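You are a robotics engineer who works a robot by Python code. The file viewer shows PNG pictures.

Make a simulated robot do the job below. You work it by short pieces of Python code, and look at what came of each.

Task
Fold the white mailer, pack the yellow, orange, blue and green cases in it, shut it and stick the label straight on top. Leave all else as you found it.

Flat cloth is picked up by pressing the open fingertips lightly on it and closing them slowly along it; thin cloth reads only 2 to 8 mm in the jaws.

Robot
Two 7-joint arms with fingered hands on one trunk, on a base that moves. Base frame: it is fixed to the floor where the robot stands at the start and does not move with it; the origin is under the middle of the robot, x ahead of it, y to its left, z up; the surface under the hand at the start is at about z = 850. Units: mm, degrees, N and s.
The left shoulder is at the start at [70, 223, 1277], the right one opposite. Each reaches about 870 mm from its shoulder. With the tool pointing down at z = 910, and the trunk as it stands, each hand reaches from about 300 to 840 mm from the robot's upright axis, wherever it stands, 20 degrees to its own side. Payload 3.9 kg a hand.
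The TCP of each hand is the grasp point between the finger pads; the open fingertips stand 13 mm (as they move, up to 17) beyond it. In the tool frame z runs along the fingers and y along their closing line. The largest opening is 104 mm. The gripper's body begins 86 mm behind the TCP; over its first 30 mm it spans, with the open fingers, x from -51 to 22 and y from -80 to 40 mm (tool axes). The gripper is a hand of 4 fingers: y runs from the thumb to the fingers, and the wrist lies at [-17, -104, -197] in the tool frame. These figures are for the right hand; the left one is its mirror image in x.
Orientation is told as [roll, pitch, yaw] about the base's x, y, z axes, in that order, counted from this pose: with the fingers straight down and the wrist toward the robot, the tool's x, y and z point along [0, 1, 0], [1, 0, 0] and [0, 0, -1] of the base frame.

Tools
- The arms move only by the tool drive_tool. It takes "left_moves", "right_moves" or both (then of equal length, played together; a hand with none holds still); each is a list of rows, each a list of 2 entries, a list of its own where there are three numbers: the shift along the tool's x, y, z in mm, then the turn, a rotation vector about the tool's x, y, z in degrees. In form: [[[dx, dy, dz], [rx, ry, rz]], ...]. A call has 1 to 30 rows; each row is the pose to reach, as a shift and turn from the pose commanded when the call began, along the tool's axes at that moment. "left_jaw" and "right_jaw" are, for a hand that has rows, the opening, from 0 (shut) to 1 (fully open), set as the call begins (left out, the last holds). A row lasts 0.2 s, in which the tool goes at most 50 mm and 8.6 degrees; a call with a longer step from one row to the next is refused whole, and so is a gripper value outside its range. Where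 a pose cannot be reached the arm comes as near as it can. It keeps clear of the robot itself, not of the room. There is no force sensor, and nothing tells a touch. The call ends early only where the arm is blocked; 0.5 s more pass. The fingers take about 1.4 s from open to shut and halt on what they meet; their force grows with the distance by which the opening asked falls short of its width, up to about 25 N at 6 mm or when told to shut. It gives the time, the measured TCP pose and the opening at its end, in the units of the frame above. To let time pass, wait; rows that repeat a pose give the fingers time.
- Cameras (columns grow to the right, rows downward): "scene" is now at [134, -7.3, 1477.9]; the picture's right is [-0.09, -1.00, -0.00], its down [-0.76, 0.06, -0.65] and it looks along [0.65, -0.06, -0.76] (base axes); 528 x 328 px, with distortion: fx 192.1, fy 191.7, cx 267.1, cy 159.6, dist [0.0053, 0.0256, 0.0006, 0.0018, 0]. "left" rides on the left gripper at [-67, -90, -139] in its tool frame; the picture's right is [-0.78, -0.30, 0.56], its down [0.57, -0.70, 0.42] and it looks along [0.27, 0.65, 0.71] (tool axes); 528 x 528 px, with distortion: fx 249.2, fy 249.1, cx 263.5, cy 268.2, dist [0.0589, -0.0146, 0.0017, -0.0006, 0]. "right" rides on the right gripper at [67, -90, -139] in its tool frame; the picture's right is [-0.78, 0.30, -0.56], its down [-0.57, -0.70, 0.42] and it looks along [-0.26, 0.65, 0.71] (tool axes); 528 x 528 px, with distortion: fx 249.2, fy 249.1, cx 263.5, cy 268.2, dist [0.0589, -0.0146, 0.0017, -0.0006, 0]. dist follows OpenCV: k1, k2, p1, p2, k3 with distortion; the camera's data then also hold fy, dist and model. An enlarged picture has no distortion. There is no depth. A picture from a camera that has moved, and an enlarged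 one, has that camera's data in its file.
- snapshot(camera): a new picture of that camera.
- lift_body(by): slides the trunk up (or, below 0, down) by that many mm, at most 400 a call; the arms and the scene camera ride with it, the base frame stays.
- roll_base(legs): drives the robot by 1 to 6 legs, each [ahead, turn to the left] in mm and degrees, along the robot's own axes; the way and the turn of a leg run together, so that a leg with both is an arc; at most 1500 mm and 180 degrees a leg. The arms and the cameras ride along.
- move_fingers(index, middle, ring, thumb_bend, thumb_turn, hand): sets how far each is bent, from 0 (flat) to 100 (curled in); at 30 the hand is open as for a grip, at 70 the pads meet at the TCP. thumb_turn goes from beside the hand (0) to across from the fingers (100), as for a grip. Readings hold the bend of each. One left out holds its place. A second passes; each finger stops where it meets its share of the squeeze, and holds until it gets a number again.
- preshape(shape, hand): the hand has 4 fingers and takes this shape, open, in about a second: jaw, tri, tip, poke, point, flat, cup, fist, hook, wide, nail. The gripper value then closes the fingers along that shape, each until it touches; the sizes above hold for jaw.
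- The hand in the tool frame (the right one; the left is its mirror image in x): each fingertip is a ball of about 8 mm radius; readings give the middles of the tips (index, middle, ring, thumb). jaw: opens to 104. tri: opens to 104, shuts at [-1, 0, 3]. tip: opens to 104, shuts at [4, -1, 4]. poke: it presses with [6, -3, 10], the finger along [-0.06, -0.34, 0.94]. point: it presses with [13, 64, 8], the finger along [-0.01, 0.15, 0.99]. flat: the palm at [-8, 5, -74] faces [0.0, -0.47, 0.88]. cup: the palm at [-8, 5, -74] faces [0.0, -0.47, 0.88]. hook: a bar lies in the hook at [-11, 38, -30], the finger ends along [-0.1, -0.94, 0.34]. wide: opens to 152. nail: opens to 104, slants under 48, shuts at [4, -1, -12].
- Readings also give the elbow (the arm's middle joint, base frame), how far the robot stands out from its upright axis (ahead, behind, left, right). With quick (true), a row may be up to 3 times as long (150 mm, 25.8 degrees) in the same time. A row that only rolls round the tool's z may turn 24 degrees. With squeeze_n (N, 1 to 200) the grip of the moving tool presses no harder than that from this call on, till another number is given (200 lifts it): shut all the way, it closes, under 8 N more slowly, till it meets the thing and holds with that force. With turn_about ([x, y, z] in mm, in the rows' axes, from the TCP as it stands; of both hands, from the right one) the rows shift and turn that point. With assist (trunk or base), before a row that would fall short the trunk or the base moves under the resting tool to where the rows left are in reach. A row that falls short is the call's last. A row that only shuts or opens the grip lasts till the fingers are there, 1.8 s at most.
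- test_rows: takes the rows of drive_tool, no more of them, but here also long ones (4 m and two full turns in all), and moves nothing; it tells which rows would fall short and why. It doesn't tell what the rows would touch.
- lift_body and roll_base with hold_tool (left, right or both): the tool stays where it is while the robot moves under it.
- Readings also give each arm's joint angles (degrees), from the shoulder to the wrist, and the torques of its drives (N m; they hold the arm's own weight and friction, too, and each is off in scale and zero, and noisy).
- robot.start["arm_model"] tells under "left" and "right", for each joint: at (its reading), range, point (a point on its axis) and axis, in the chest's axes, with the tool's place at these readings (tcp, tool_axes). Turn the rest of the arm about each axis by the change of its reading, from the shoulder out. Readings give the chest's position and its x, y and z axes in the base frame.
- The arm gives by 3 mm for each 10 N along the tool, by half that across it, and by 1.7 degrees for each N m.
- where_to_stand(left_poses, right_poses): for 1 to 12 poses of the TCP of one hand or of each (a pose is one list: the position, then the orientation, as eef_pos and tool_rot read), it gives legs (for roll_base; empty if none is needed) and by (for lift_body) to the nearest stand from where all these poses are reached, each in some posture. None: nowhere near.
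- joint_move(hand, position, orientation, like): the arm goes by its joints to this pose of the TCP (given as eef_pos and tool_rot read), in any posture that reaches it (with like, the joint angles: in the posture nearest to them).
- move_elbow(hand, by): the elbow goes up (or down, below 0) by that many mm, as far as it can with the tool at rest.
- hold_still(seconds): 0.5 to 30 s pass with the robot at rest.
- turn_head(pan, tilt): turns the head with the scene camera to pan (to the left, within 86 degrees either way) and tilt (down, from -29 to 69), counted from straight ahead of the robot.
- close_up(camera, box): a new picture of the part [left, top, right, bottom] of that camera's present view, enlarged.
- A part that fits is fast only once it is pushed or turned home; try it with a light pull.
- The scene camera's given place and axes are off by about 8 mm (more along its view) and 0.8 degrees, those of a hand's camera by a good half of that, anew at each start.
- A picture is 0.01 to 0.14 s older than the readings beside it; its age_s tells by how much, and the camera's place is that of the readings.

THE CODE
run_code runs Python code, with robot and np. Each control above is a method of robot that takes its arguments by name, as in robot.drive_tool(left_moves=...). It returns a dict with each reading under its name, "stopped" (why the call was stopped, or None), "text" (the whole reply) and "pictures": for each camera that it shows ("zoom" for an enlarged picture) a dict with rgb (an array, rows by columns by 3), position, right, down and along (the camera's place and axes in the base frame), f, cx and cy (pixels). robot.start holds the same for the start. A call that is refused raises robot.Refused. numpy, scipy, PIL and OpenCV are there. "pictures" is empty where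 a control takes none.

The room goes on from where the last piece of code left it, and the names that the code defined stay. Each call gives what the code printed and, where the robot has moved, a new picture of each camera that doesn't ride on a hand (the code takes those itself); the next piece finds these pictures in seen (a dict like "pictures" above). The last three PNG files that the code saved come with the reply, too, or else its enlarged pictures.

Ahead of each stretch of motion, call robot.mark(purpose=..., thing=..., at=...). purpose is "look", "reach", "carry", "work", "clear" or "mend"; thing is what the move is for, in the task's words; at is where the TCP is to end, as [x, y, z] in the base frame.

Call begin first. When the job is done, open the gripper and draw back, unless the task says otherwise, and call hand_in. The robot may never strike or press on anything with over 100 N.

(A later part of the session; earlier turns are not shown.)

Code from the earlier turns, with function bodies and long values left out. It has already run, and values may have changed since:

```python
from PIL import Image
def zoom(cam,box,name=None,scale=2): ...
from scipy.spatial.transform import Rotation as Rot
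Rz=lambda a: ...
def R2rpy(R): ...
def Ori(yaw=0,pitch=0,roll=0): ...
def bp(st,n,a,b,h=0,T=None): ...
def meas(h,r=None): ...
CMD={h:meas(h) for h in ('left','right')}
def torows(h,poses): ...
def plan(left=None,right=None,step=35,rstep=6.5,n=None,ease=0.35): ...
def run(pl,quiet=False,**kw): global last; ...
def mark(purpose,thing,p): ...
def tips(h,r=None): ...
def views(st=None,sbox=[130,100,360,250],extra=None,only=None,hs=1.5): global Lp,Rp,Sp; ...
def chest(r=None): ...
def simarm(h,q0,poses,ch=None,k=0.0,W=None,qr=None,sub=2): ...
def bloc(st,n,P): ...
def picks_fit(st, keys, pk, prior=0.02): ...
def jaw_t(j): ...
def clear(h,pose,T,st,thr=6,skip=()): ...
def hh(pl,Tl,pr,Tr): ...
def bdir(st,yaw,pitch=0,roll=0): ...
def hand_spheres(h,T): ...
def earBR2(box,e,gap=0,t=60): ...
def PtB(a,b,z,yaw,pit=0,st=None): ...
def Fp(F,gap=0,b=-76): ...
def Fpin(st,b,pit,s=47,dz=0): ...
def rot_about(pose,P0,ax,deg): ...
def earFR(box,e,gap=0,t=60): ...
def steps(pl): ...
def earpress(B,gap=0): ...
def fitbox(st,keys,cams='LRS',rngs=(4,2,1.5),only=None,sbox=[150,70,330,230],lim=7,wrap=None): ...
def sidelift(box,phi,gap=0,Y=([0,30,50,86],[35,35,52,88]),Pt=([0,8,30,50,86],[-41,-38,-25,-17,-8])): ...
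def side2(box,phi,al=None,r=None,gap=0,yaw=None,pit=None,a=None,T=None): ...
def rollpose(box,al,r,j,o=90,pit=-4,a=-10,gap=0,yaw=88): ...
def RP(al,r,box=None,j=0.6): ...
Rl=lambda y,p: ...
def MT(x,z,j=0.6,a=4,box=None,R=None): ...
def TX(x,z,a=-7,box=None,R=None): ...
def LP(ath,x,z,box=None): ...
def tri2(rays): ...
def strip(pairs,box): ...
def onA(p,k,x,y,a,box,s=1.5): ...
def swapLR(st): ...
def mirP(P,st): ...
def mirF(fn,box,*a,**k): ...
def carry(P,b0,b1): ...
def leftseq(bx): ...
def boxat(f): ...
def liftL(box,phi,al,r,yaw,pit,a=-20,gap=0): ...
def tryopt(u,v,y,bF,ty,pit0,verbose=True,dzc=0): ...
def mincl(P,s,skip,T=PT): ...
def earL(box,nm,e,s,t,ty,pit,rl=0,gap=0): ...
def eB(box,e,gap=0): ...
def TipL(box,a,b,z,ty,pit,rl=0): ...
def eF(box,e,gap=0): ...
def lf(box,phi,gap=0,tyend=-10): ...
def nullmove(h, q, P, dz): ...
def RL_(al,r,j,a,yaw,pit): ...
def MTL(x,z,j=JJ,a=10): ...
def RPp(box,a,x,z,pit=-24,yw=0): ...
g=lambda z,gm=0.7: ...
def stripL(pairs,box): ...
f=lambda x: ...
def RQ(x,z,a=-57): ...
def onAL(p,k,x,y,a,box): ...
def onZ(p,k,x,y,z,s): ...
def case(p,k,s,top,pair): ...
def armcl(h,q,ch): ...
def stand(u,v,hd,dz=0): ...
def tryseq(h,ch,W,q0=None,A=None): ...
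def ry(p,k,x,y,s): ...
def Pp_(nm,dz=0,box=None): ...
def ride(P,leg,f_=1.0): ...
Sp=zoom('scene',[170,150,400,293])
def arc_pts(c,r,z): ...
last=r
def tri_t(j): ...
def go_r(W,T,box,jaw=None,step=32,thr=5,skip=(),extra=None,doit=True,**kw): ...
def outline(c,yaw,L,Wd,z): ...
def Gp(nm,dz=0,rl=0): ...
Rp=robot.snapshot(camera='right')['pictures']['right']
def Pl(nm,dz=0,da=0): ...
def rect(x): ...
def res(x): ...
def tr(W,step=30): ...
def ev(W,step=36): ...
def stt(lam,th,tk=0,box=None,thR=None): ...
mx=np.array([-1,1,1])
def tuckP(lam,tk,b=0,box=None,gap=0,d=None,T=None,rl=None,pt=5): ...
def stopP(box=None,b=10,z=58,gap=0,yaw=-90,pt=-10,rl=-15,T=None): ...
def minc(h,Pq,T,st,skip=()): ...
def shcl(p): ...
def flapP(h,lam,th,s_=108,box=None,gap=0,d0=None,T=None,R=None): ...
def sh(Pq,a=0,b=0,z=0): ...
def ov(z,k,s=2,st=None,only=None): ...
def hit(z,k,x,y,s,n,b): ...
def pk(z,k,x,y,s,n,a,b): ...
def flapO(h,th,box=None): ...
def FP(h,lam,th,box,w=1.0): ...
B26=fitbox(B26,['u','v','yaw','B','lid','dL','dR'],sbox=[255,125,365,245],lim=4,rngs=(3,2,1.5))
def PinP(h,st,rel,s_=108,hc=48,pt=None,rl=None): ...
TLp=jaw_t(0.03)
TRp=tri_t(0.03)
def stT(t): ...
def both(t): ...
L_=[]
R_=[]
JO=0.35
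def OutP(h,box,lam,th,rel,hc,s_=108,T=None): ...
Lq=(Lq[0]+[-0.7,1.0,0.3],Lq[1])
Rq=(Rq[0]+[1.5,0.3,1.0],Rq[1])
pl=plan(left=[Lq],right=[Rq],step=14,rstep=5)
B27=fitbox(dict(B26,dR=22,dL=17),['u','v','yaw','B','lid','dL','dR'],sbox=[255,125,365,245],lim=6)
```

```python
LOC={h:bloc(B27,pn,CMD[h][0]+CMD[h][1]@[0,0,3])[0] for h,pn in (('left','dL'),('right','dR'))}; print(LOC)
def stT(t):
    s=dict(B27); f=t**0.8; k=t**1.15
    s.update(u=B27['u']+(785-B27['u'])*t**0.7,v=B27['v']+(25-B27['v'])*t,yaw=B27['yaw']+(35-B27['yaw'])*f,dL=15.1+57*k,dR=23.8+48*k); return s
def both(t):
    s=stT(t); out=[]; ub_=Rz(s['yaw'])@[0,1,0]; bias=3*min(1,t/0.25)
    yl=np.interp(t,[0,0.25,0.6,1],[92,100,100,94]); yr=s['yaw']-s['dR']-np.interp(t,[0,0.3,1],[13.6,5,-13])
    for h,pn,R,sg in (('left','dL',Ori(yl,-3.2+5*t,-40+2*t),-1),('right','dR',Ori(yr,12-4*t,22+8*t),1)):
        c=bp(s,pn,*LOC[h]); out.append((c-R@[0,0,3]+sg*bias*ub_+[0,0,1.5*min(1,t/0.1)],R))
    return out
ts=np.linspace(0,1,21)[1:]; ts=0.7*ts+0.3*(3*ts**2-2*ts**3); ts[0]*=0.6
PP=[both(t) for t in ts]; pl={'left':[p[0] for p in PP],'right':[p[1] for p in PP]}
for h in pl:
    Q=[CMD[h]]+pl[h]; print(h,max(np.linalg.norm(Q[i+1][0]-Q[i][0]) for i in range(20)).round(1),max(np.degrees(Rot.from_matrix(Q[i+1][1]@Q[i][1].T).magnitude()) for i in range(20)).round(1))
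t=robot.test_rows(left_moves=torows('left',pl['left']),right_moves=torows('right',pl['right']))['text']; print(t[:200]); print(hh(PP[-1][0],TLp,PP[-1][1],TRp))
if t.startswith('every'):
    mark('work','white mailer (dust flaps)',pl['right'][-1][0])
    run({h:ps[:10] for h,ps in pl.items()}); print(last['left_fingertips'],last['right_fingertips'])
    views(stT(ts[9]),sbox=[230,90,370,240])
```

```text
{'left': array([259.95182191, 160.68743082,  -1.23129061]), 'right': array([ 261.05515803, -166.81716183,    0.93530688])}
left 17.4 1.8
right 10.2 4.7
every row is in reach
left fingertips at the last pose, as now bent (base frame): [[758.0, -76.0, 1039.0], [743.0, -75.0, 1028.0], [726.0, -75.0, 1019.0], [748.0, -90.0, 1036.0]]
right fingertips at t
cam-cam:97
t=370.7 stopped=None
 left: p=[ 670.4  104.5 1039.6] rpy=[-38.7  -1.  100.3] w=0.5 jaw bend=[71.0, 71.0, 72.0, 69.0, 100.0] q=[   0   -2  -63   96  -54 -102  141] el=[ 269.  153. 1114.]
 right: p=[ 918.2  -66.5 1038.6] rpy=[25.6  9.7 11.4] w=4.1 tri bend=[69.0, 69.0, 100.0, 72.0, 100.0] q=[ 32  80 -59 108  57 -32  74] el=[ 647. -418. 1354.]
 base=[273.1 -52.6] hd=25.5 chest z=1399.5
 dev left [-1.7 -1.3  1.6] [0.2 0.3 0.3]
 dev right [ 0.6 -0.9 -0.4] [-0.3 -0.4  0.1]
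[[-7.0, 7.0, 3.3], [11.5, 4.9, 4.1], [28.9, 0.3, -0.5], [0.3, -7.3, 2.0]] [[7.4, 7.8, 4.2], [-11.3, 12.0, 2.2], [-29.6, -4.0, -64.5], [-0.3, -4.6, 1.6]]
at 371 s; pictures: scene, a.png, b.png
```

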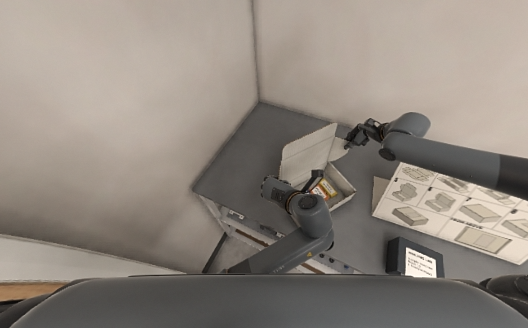

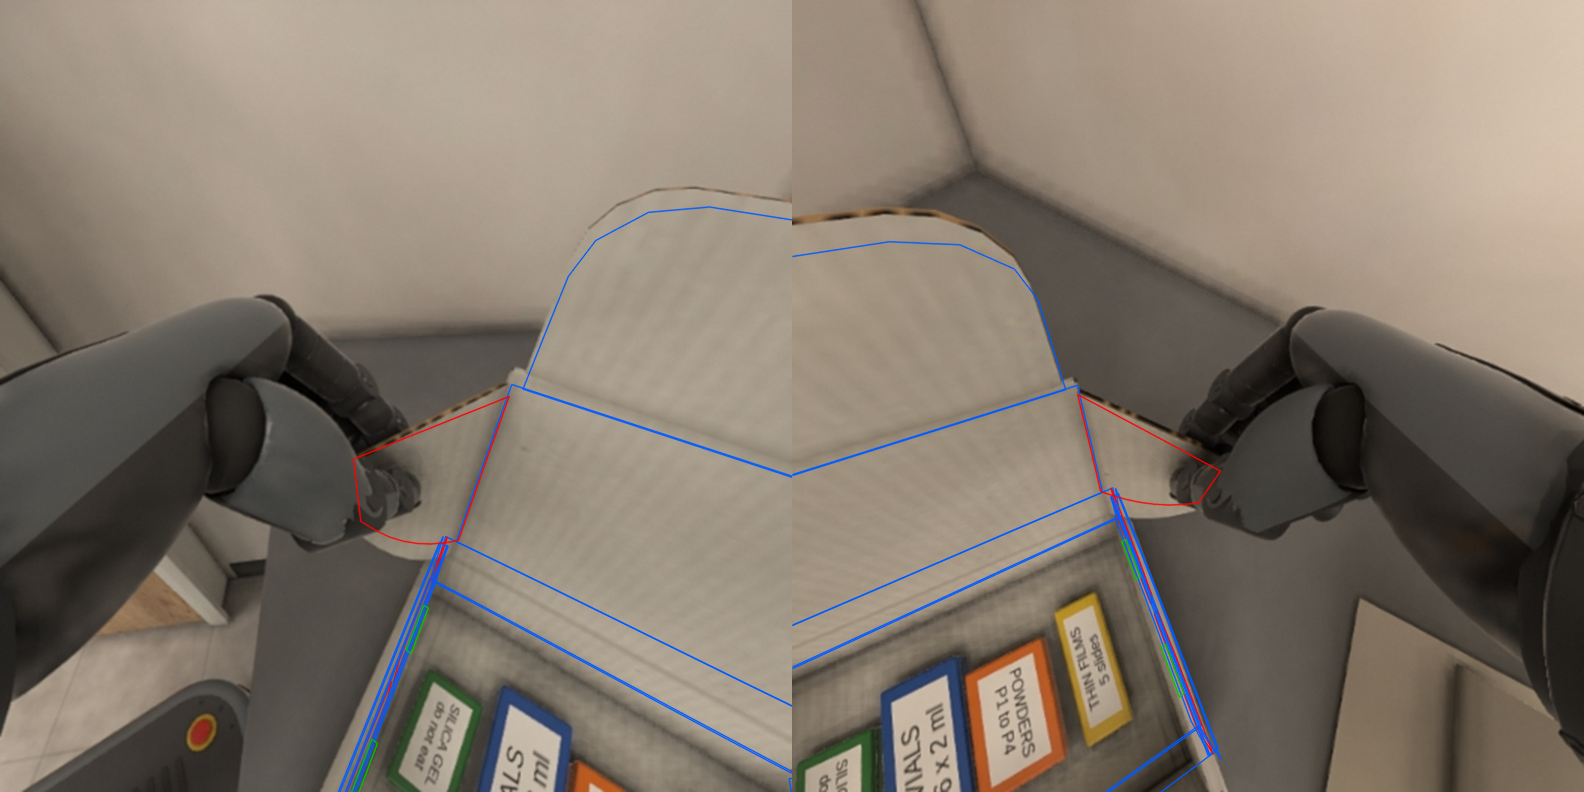

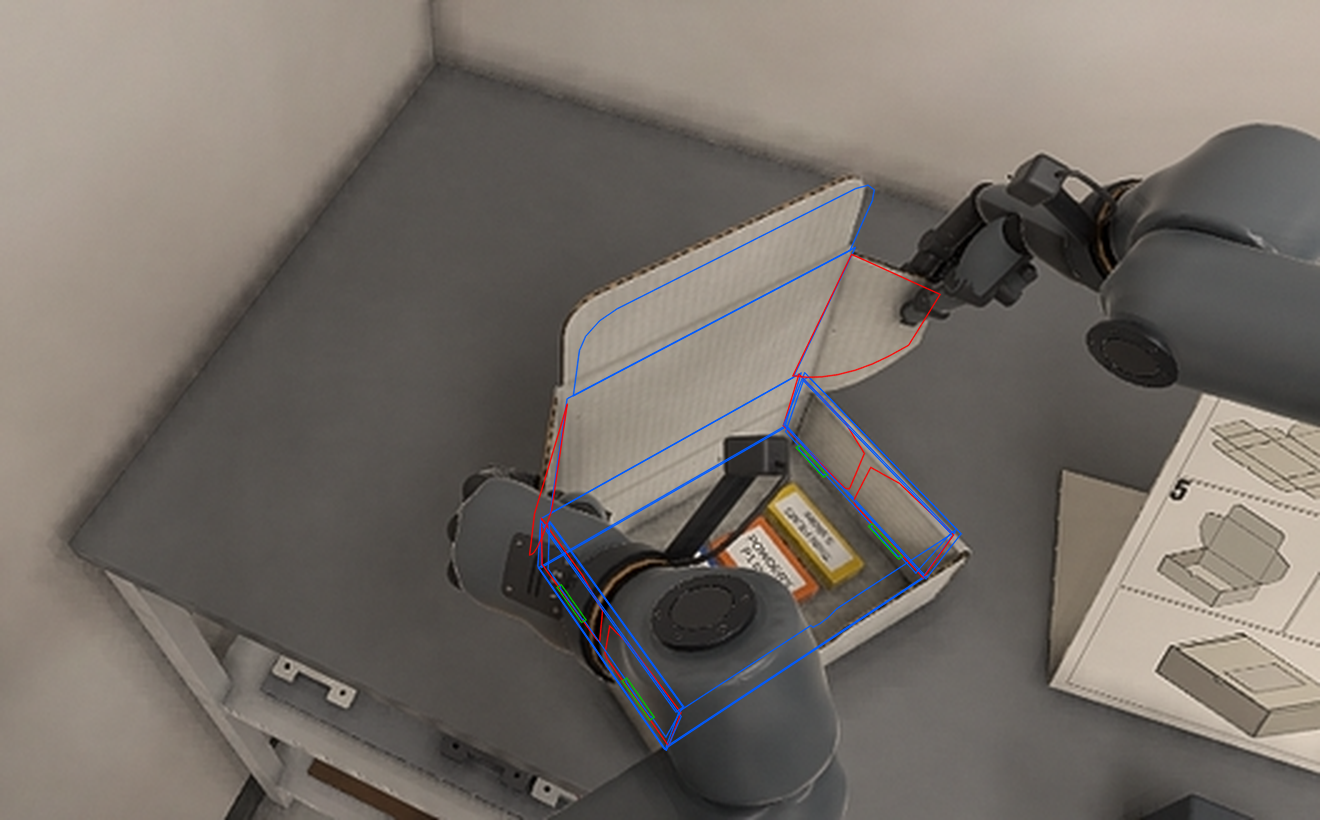

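```python
run({h:ps[10:] for h,ps in pl.items()}); print(last['left_fingertips'],last['right_fingertips'])
s=stT(1); ua=Rz(s['yaw'])@[1,0,0]; ub=Rz(s['yaw'])@[0,1,0]
g0=dict(s,u=s['u']-14*ua[0],v=s['v']-14*ua[1],lid=s['lid']-7)
B28=fitbox(g0,['u','v','yaw','B','lid','dL','dR'],sbox=[250,120,360,240],lim=8,rngs=(5,3,2,1.5))
views(B28,sbox=[230,90,370,240])
print('L',bloc(B28,'dL',tips('left')).round(1).tolist()); print('R',bloc(B28,'dR',tips('right')).round(1).tolist())
```

```text
t=373.3 stopped=None
 left: p=[ 737.9  148.8 1038. ] rpy=[-38.1   1.5  94.6] w=0.3 jaw bend=[70.0, 71.0, 72.0, 69.0, 100.0] q=[ 10   1 -56  94 -41 -94 136] el=[ 309.  189. 1118.]
 right: p=[ 878.5  -66.8 1038.4] rpy=[ 29.9   7.6 -24.2] w=3.8 tri bend=[68.0, 70.0, 100.0, 71.0, 100.0] q=[ 13  73 -48 121  14 -57 131] el=[ 605. -435. 1305.]
 base=[273.1 -52.6] hd=25.5 chest z=1400.3
 dev left [-0.4  0.9  0.7] [ 0.3 -0.1  0.6]
 dev right [-1.1 -2.2  0.1] [-0.3 -0.3 -0.4]
[[-7.3, 8.2, 3.9], [11.0, 4.7, 3.4], [29.5, 0.0, -0.8], [-1.6, -9.0, 1.8]] [[8.2, 9.0, 4.1], [-10.8, 10.0, 0.8], [-29.6, -4.0, -64.5], [1.1, -6.1, 2.3]]
{'u': 770.7, 'v': 16.2, 'yaw': 35.5, 'B': 82.9, 'lid': 4.6, 'dL': 73.9, 'dR': 71.8} [5, 12, 42] 0.23
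L [[262.2, 148.6, -6.7], [250.9, 163.1, -6.9], [242.3, 180.4, -6.6], [260.2, 158.4, 8.3]]
R [[260.3, -158.8, -5.6], [253.1, -175.9, -9.6], [299.1, -226.6, -11.6], [259.8, -168.7, 7.6]]
at 373 s; pictures: scene, a.png, b.png
```

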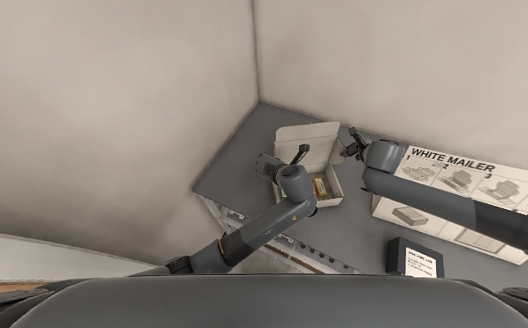

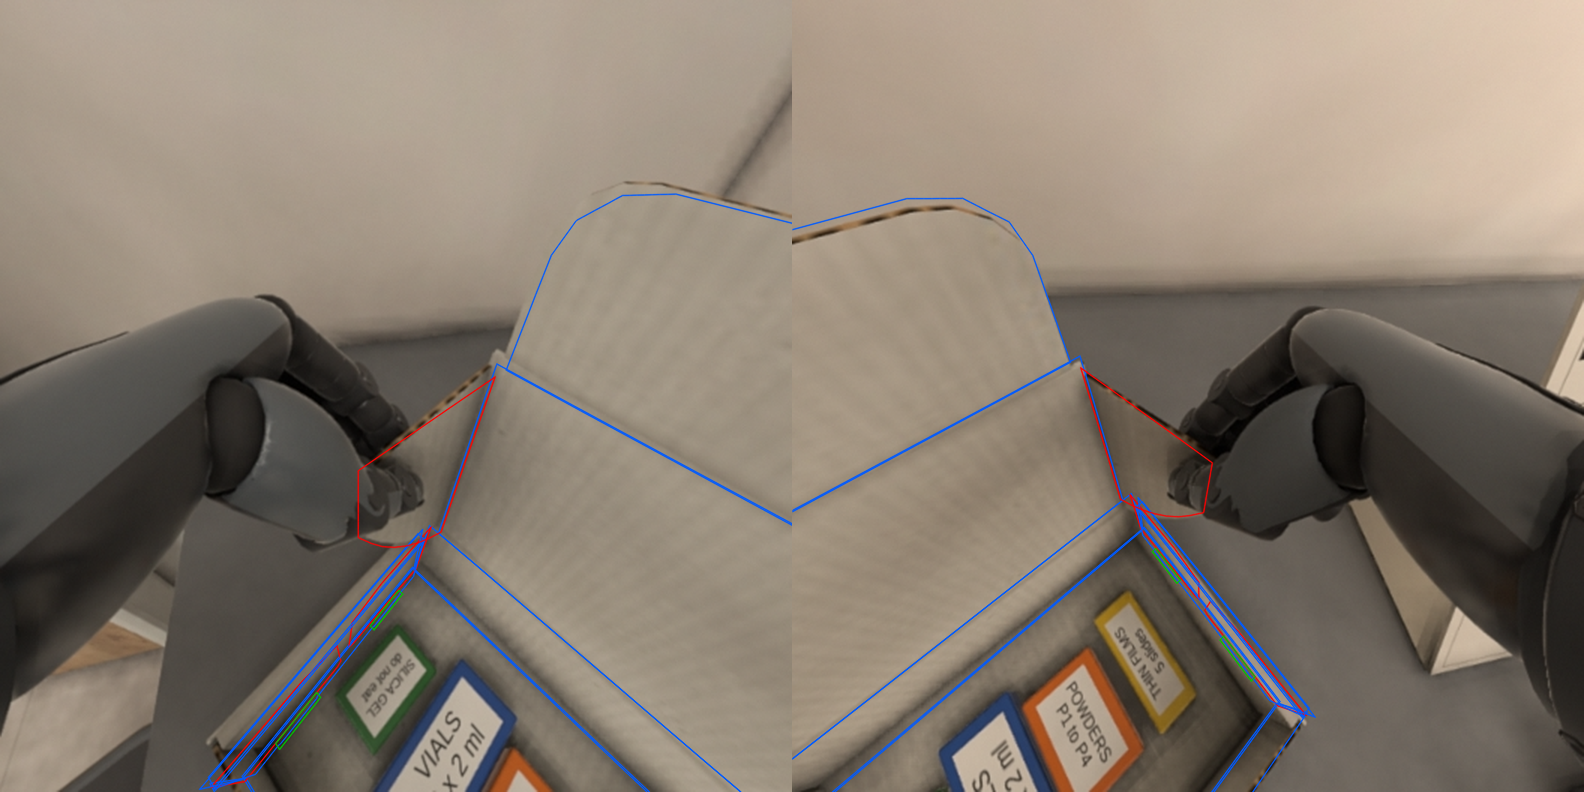

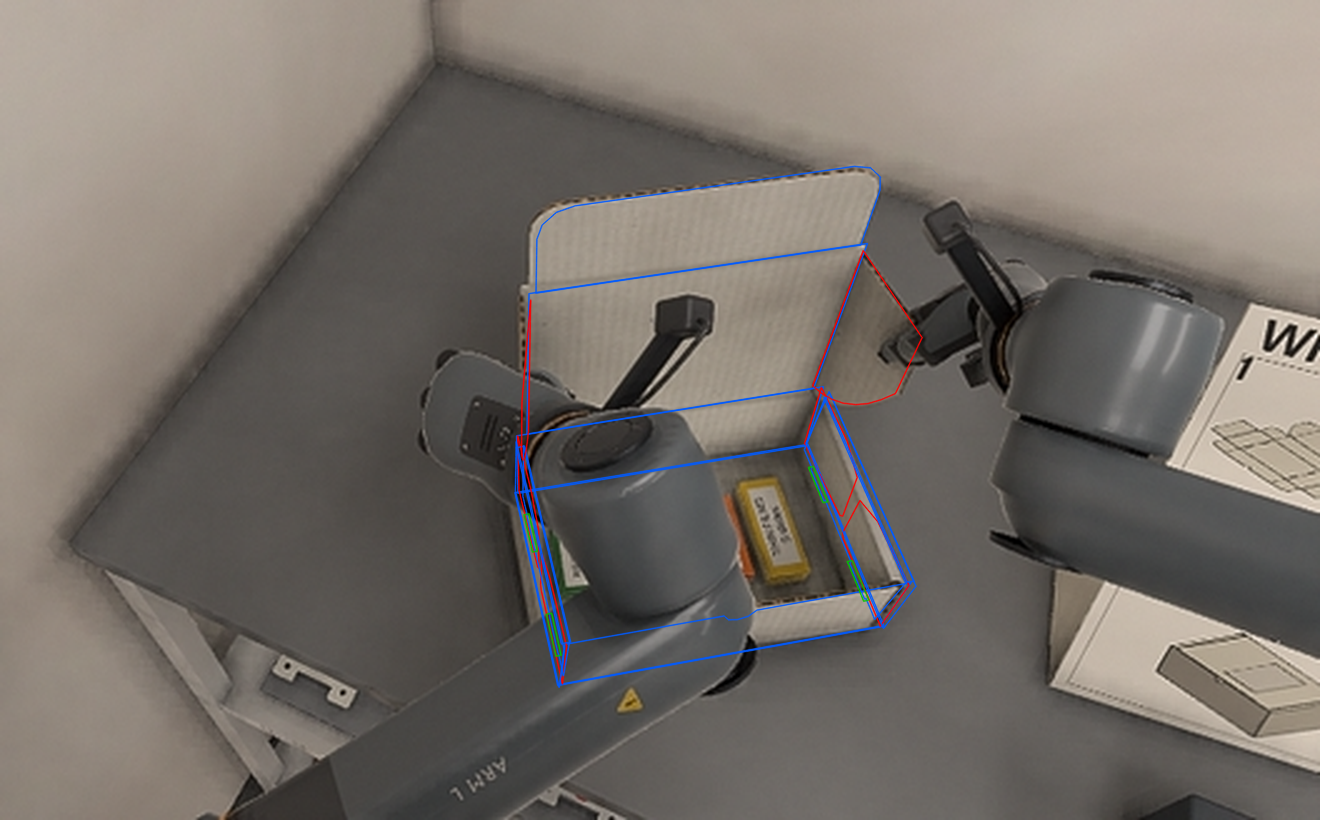

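```python
PK=[pk(Lp,'L',497,353,1.5,'lid',310,113),pk(Lp,'L',209,744,1.5,'oL',-81.8,198.5),pk(Rp,'R',1078-792,361,1.5,'lid',310,-113),pk(Rp,'R',1306-792,720,1.5,'oR',-81.8,-198.5),
    pk(Sp,'S',523,288,2.5,'lid',310,113),pk(Sp,'S',864,245,2.5,'lid',310,-113),pk(Sp,'S',906,586,2.5,'oR',-81.8,-198.5),pk(Sp,'S',920,340,2.5,'dR',282.2,-177.9),pk(Lp,'L',425,533,1.5,'oL',81.8,198.5),pk(Rp,'R',1137-792,503,1.5,'oR',81.8,-198.5)]
B28=picks_fit(B28,['u','v','yaw','B','lid','dR'],PK)
B28=fitbox(B28,['u','v','yaw','B','lid','dL','dR'],sbox=[250,120,360,240],lim=4,rngs=(3,2,1.5))
views(B28,sbox=[230,90,370,240])
print('L',bloc(B28,'dL',tips('left')).round(1).tolist()); print('R',bloc(B28,'dR',tips('right')).round(1).tolist())
```

```text
{'u': 770.5, 'v': 21.8, 'yaw': 34.0, 'B': 85.2, 'lid': 1.8, 'dR': 70.5} [1.4 5.6 0.4 3.2 0.6 0.4 1.1 0.7 8.6 3. ]
{'u': 772.3, 'v': 25.5, 'yaw': 33.5, 'B': 86.6, 'lid': 1.9, 'dL': 73.9, 'dR': 70.5} [7, 5, 52] 0.09
L [[262.2, 151.6, -0.8], [251.1, 166.3, -0.5], [242.8, 183.7, 0.5], [260.4, 160.9, 14.5]]
R [[260.7, -156.1, -10.8], [253.7, -173.3, -14.9], [300.6, -223.2, -17.8], [260.4, -166.2, 2.4]]
at 373 s; pictures: a.png, b.png
```

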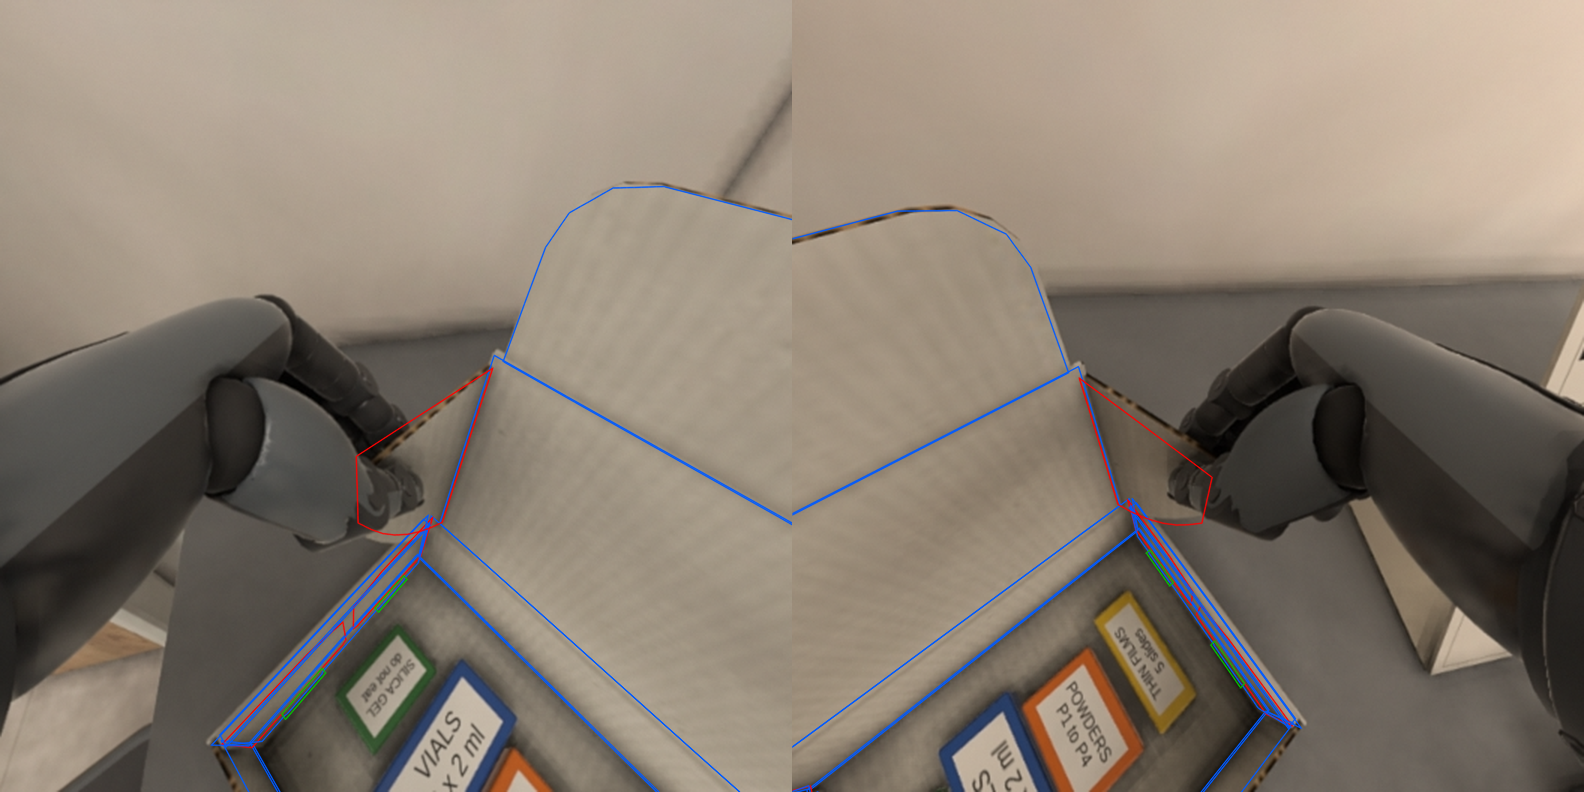

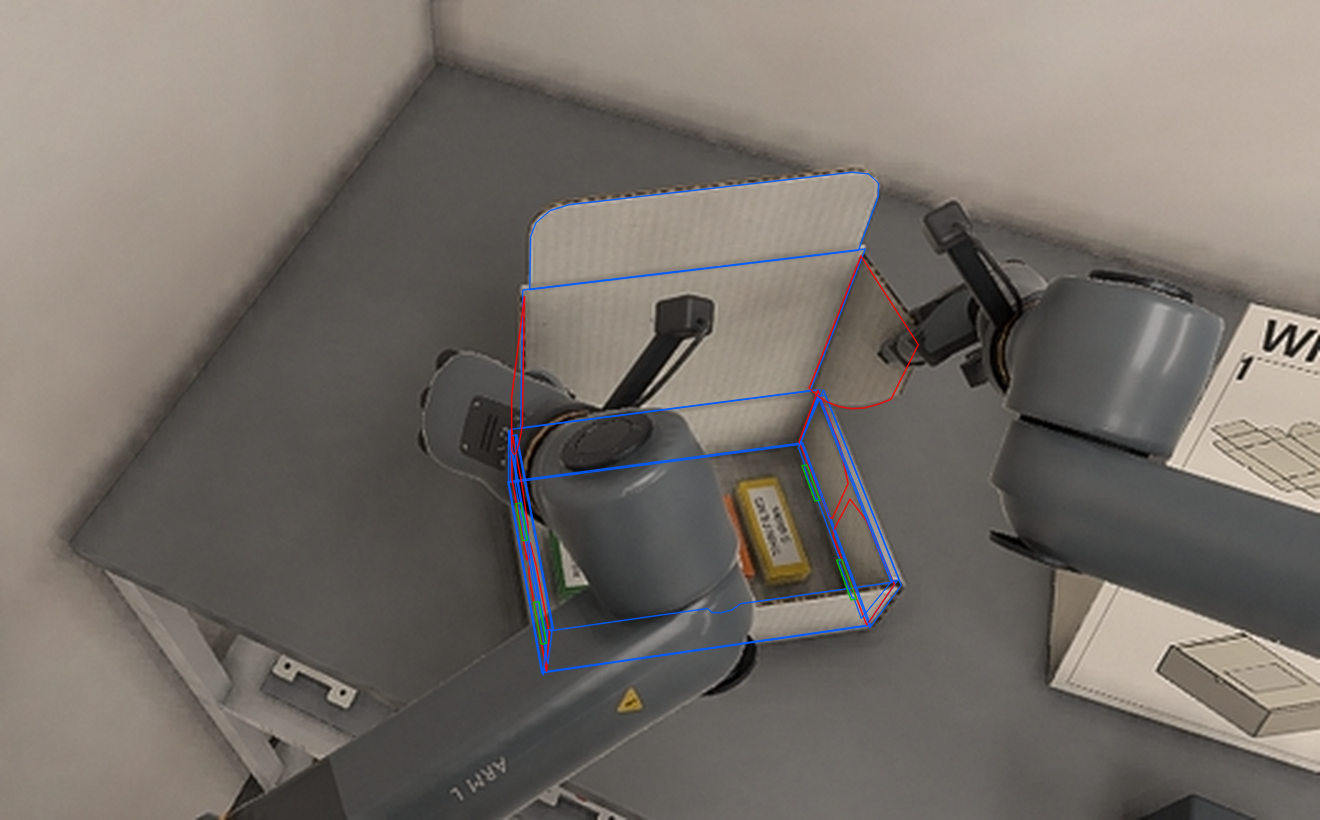

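```python
def pc(h):
    t=tips(h); return 0.5*t[3]+0.5*(0.6*t[0]+0.4*t[1])
def flapang(st):
    st=dict(st)
    for h,pn,sg in (('left','dL',1),('right','dR',-1)):
        x=bloc(st,'lid',pc(h))[0]; st[pn]=np.degrees(np.arctan2(x[2],sg*x[1]-112.5))
    return st
B28=flapang(dict(B28,u=771.5,v=23.0,yaw=33.7,B=86,lid=1.7)); print(round(B28['dL'],1),round(B28['dR'],1))
ua=Rz(B28['yaw'])@[1,0,0]; ub=Rz(B28['yaw'])@[0,1,0]
PN={'left':'dL','right':'dR'}
LOC={h:bloc(B28,PN[h],pc(h))[0] for h in PN}; PCT={h:meas(h)[1].T@(pc(h)-meas(h)[0]) for h in PN}; DEV={h:CMD[h][0]-meas(h)[0] for h in PN}; print(LOC,PCT)
def HP(h,s,rel,pt,rl,bias=0,fol=0):
    sg=1 if h=='right' else -1; R=Ori(s['yaw']-sg*rel,pt,sg*rl)
    R=Rot.from_rotvec(-np.radians(fol)*(Rz(s['yaw'])@[0,1,0])).as_matrix()@R
    return (bp(s,PN[h],*LOC[h])-R@PCT[h]+DEV[h]+sg*bias*(Rz(s['yaw'])@[0,1,0]),R)
def st2(lam,a,b,box=None):
    s=dict(box or B28); s.update(lid=lam+90-s['B'],dL=a,dR=b); return s
lam0=B28['B']+B28['lid']-90
L_=[];R_=[]
for f in np.linspace(0,1,7)[1:]:
    s=st2(lam0+(9-lam0)*f,B28['dL']+(100-B28['dL'])*f,B28['dR']+(100-B28['dR'])*f)
    L_.append(HP('left',s,60.5-6*f,2,38,1.5*f)); R_.append(HP('right',s,57.5+7*f,8-4*f,30+6*f,1.5*f))
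print(hh(L_[-1],TLp,R_[-1],TRp))
for lam in (20,30,38,46):
    s=st2(lam,100,100); fol=0.3*(lam-9); Lq=HP('left',s,54.5,2,38,1.5,fol); Rq=HP('right',s,64.5,4,36,1.5,fol)
    print(lam,Lq[0].round(),Rq[0].round(),R2rpy(Lq[1]).round(),R2rpy(Rq[1]).round(),clear('left',Lq,TLp,s,14,('dL',)),clear('right',Rq,TRp,s,14,('dR',)),hh(Lq,TLp,Rq,TRp)); L_.append(Lq); R_.append(Rq)
print(robot.test_rows(left_moves=torows('left',L_),right_moves=torows('right',R_))['text'].split('\n')[0][:300])
for h,ps in (('left',L_),('right',R_)):
    o=simarm(h,last[h+'_joint angles'],ps,k=0.01,sub=3); print([(x[0].round().astype(int).tolist(),x[1].round().astype(int).tolist(),round(x[2])) for x in (o[5],o[-1])])
```

```text
81.2 67.3
{'left': array([258.57112326, 159.70340533,  -0.67816241]), 'right': array([ 258.57122823, -164.73477875,   -0.49107897])} {'left': array([-0.79, -1.1 ,  2.75]), 'right': array([0.85, 1.65, 2.54])}
cam-cam:45
20 [ 716.  113. 1013.] [ 828.  -61. 1012.] [-41.   0.  88.] [ 39.   3. -31.] {} {} cam-cam:45
30 [705. 106. 998.] [817. -68. 995.] [-43.  -2.  88.] [ 42.   1. -31.] {} {} cam-cam:45
38 [698. 101. 984.] [810. -73. 981.] [-45.  -3.  88.] [ 44.   0. -31.] {} {} cam-cam:45
46 [692.  97. 969.] [805. -76. 966.] [-47.  -4.  88.] [ 46.  -1. -31.] {'oL': 'rng3:9', 'sL': 'rng3:10', 'iL': 'rng3:11'} {} cam-cam:45
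every row is in reach
[([8, 2, -58, 95, -42, -90, 134], [295, 188, 1115], 0), ([3, 6, -68, 86, -56, -84, 154], [260, 192, 1111], 0)]
[([5, 63, -48, 122, -6, -64, 142], [571, -431, 1253], 0), ([-10, 57, -47, 111, -39, -51, 161], [505, -442, 1224], 0)]
at 373 s; pictures: scene
```

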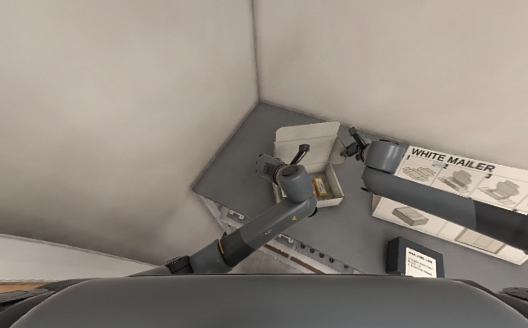

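```python
mark('work','white mailer (dust flaps)',R_[5][0])
run({'left':L_[:6],'right':R_[:6]}); print(last['left_fingertips'],last['right_fingertips'])
g0=st2(9,100,100)
B29=fitbox(g0,['u','v','yaw','B','lid'],sbox=[250,120,360,240],lim=6,rngs=(4,3,2,1.5),only=['base','F','B','lid','tuck','oL','oR','sL','sR','iL','iR'])
B29=flapang(B29); print(round(B29['dL'],1),round(B29['dR'],1))
views(B29,sbox=[240,100,370,240])
```

```text
t=374.8 stopped=None
 left: p=[ 726.1  129.1 1030.8] rpy=[-38.5   1.1  90.1] w=1.6 jaw bend=[65.0, 70.0, 72.0, 68.0, 100.0] q=[  9   3 -59  96 -42 -92 136] el=[ 300.  193. 1115.]
 right: p=[ 842.2  -56.7 1029.6] rpy=[ 36.    3.2 -32. ] w=5.5 tri bend=[65.0, 71.0, 100.0, 72.0, 100.0] q=[  6  65 -50 123  -7 -65 144] el=[ 579. -434. 1258.]
 base=[273.1 -52.6] hd=25.5 chest z=1400.2
 dev left [-5.   6.4  4. ] [ 0.9 -0.5  1.9]
 dev right [-0.2 -5.3  3. ] [-0.4 -0.7 -1.2]
[[-7.3, 12.4, 5.5], [11.5, 6.2, 4.7], [29.5, 0.0, -0.8], [-3.0, -9.0, 2.5]] [[7.9, 14.2, 4.5], [-10.8, 10.0, 0.8], [-29.6, -4.0, -64.5], [2.7, -7.5, 1.7]]
{'u': 773.7, 'v': 23.7, 'yaw': 33.2, 'B': 86.4, 'lid': 11.4} [4, 10, 47] 0.12
91.5 98.4
at 375 s; pictures: scene, a.png, b.png
```

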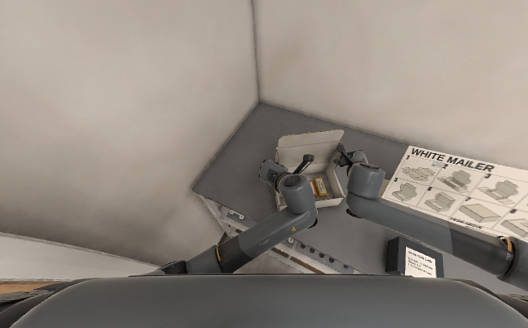

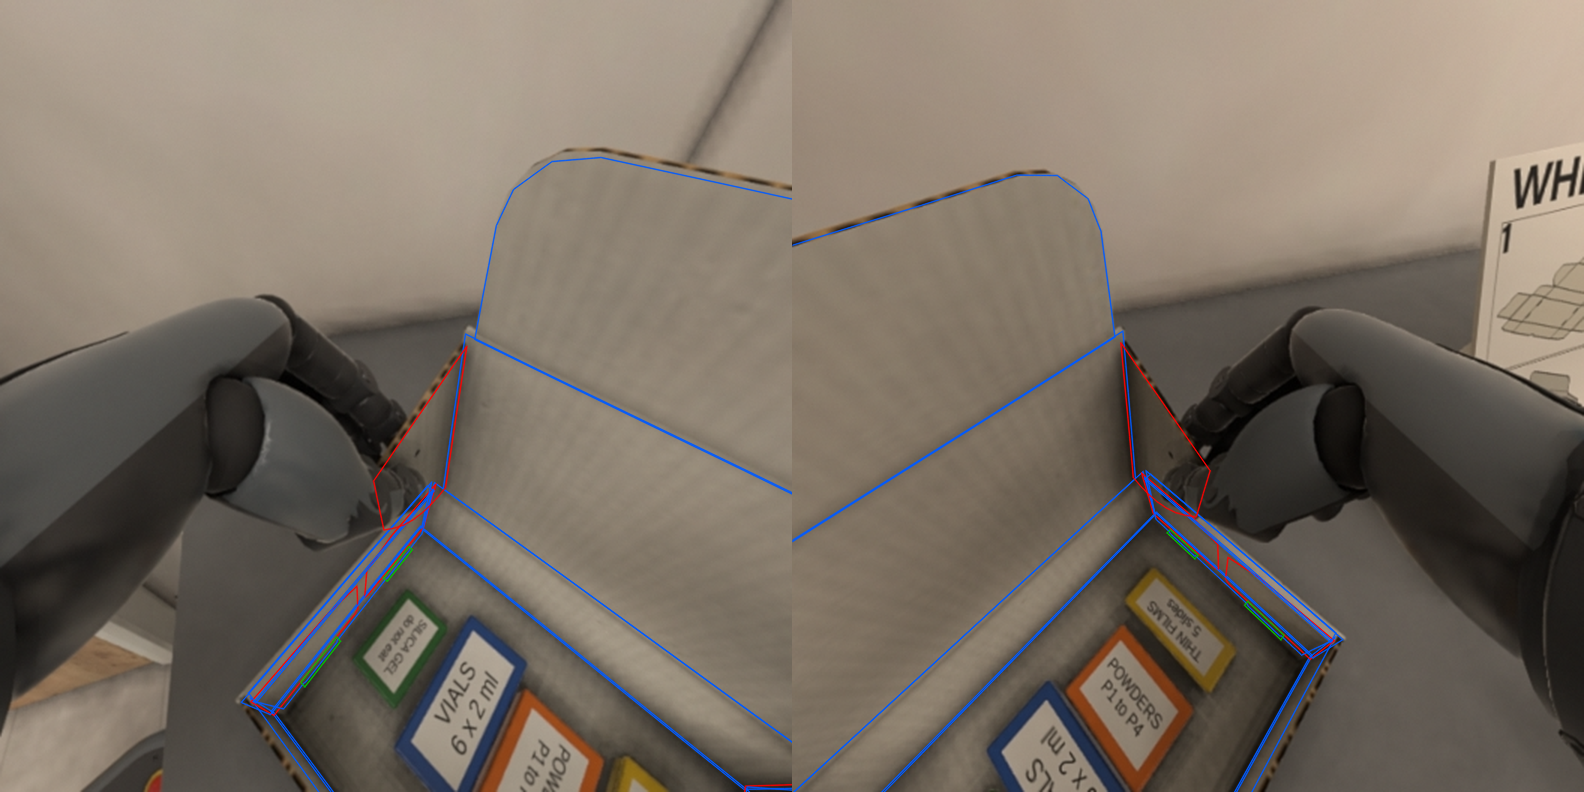

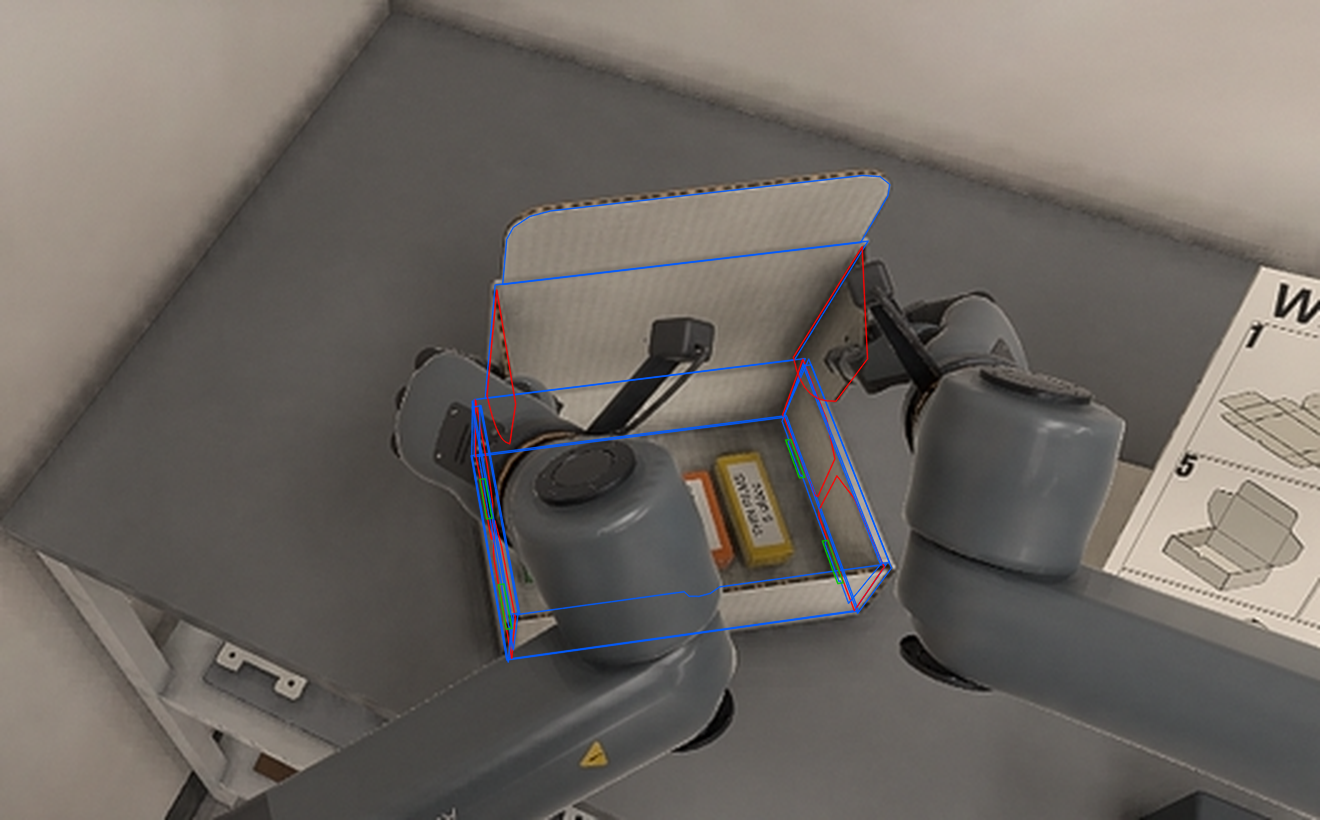

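```python
ZL=zoom('left',[225,215,365,375]); ZR=zoom('right',[170,215,310,375]); ZS=zoom('scene',[275,135,345,200])
Image.fromarray(np.hstack([ov(ZL,'L',1.5),ov(ZR,'R',1.5)])).save('a.png'); Image.fromarray(np.hstack([ov(ZL,'L',1.5,B29,['dL','sL']),ov(ZR,'R',1.5,B29,['dR','sR'])])).save('b.png'); Image.fromarray(ov(ZS,'S',3,B29,['dL','dR'])).save('c.png')
```

```text
at 375 s; pictures: a.png, b.png, c.png
```

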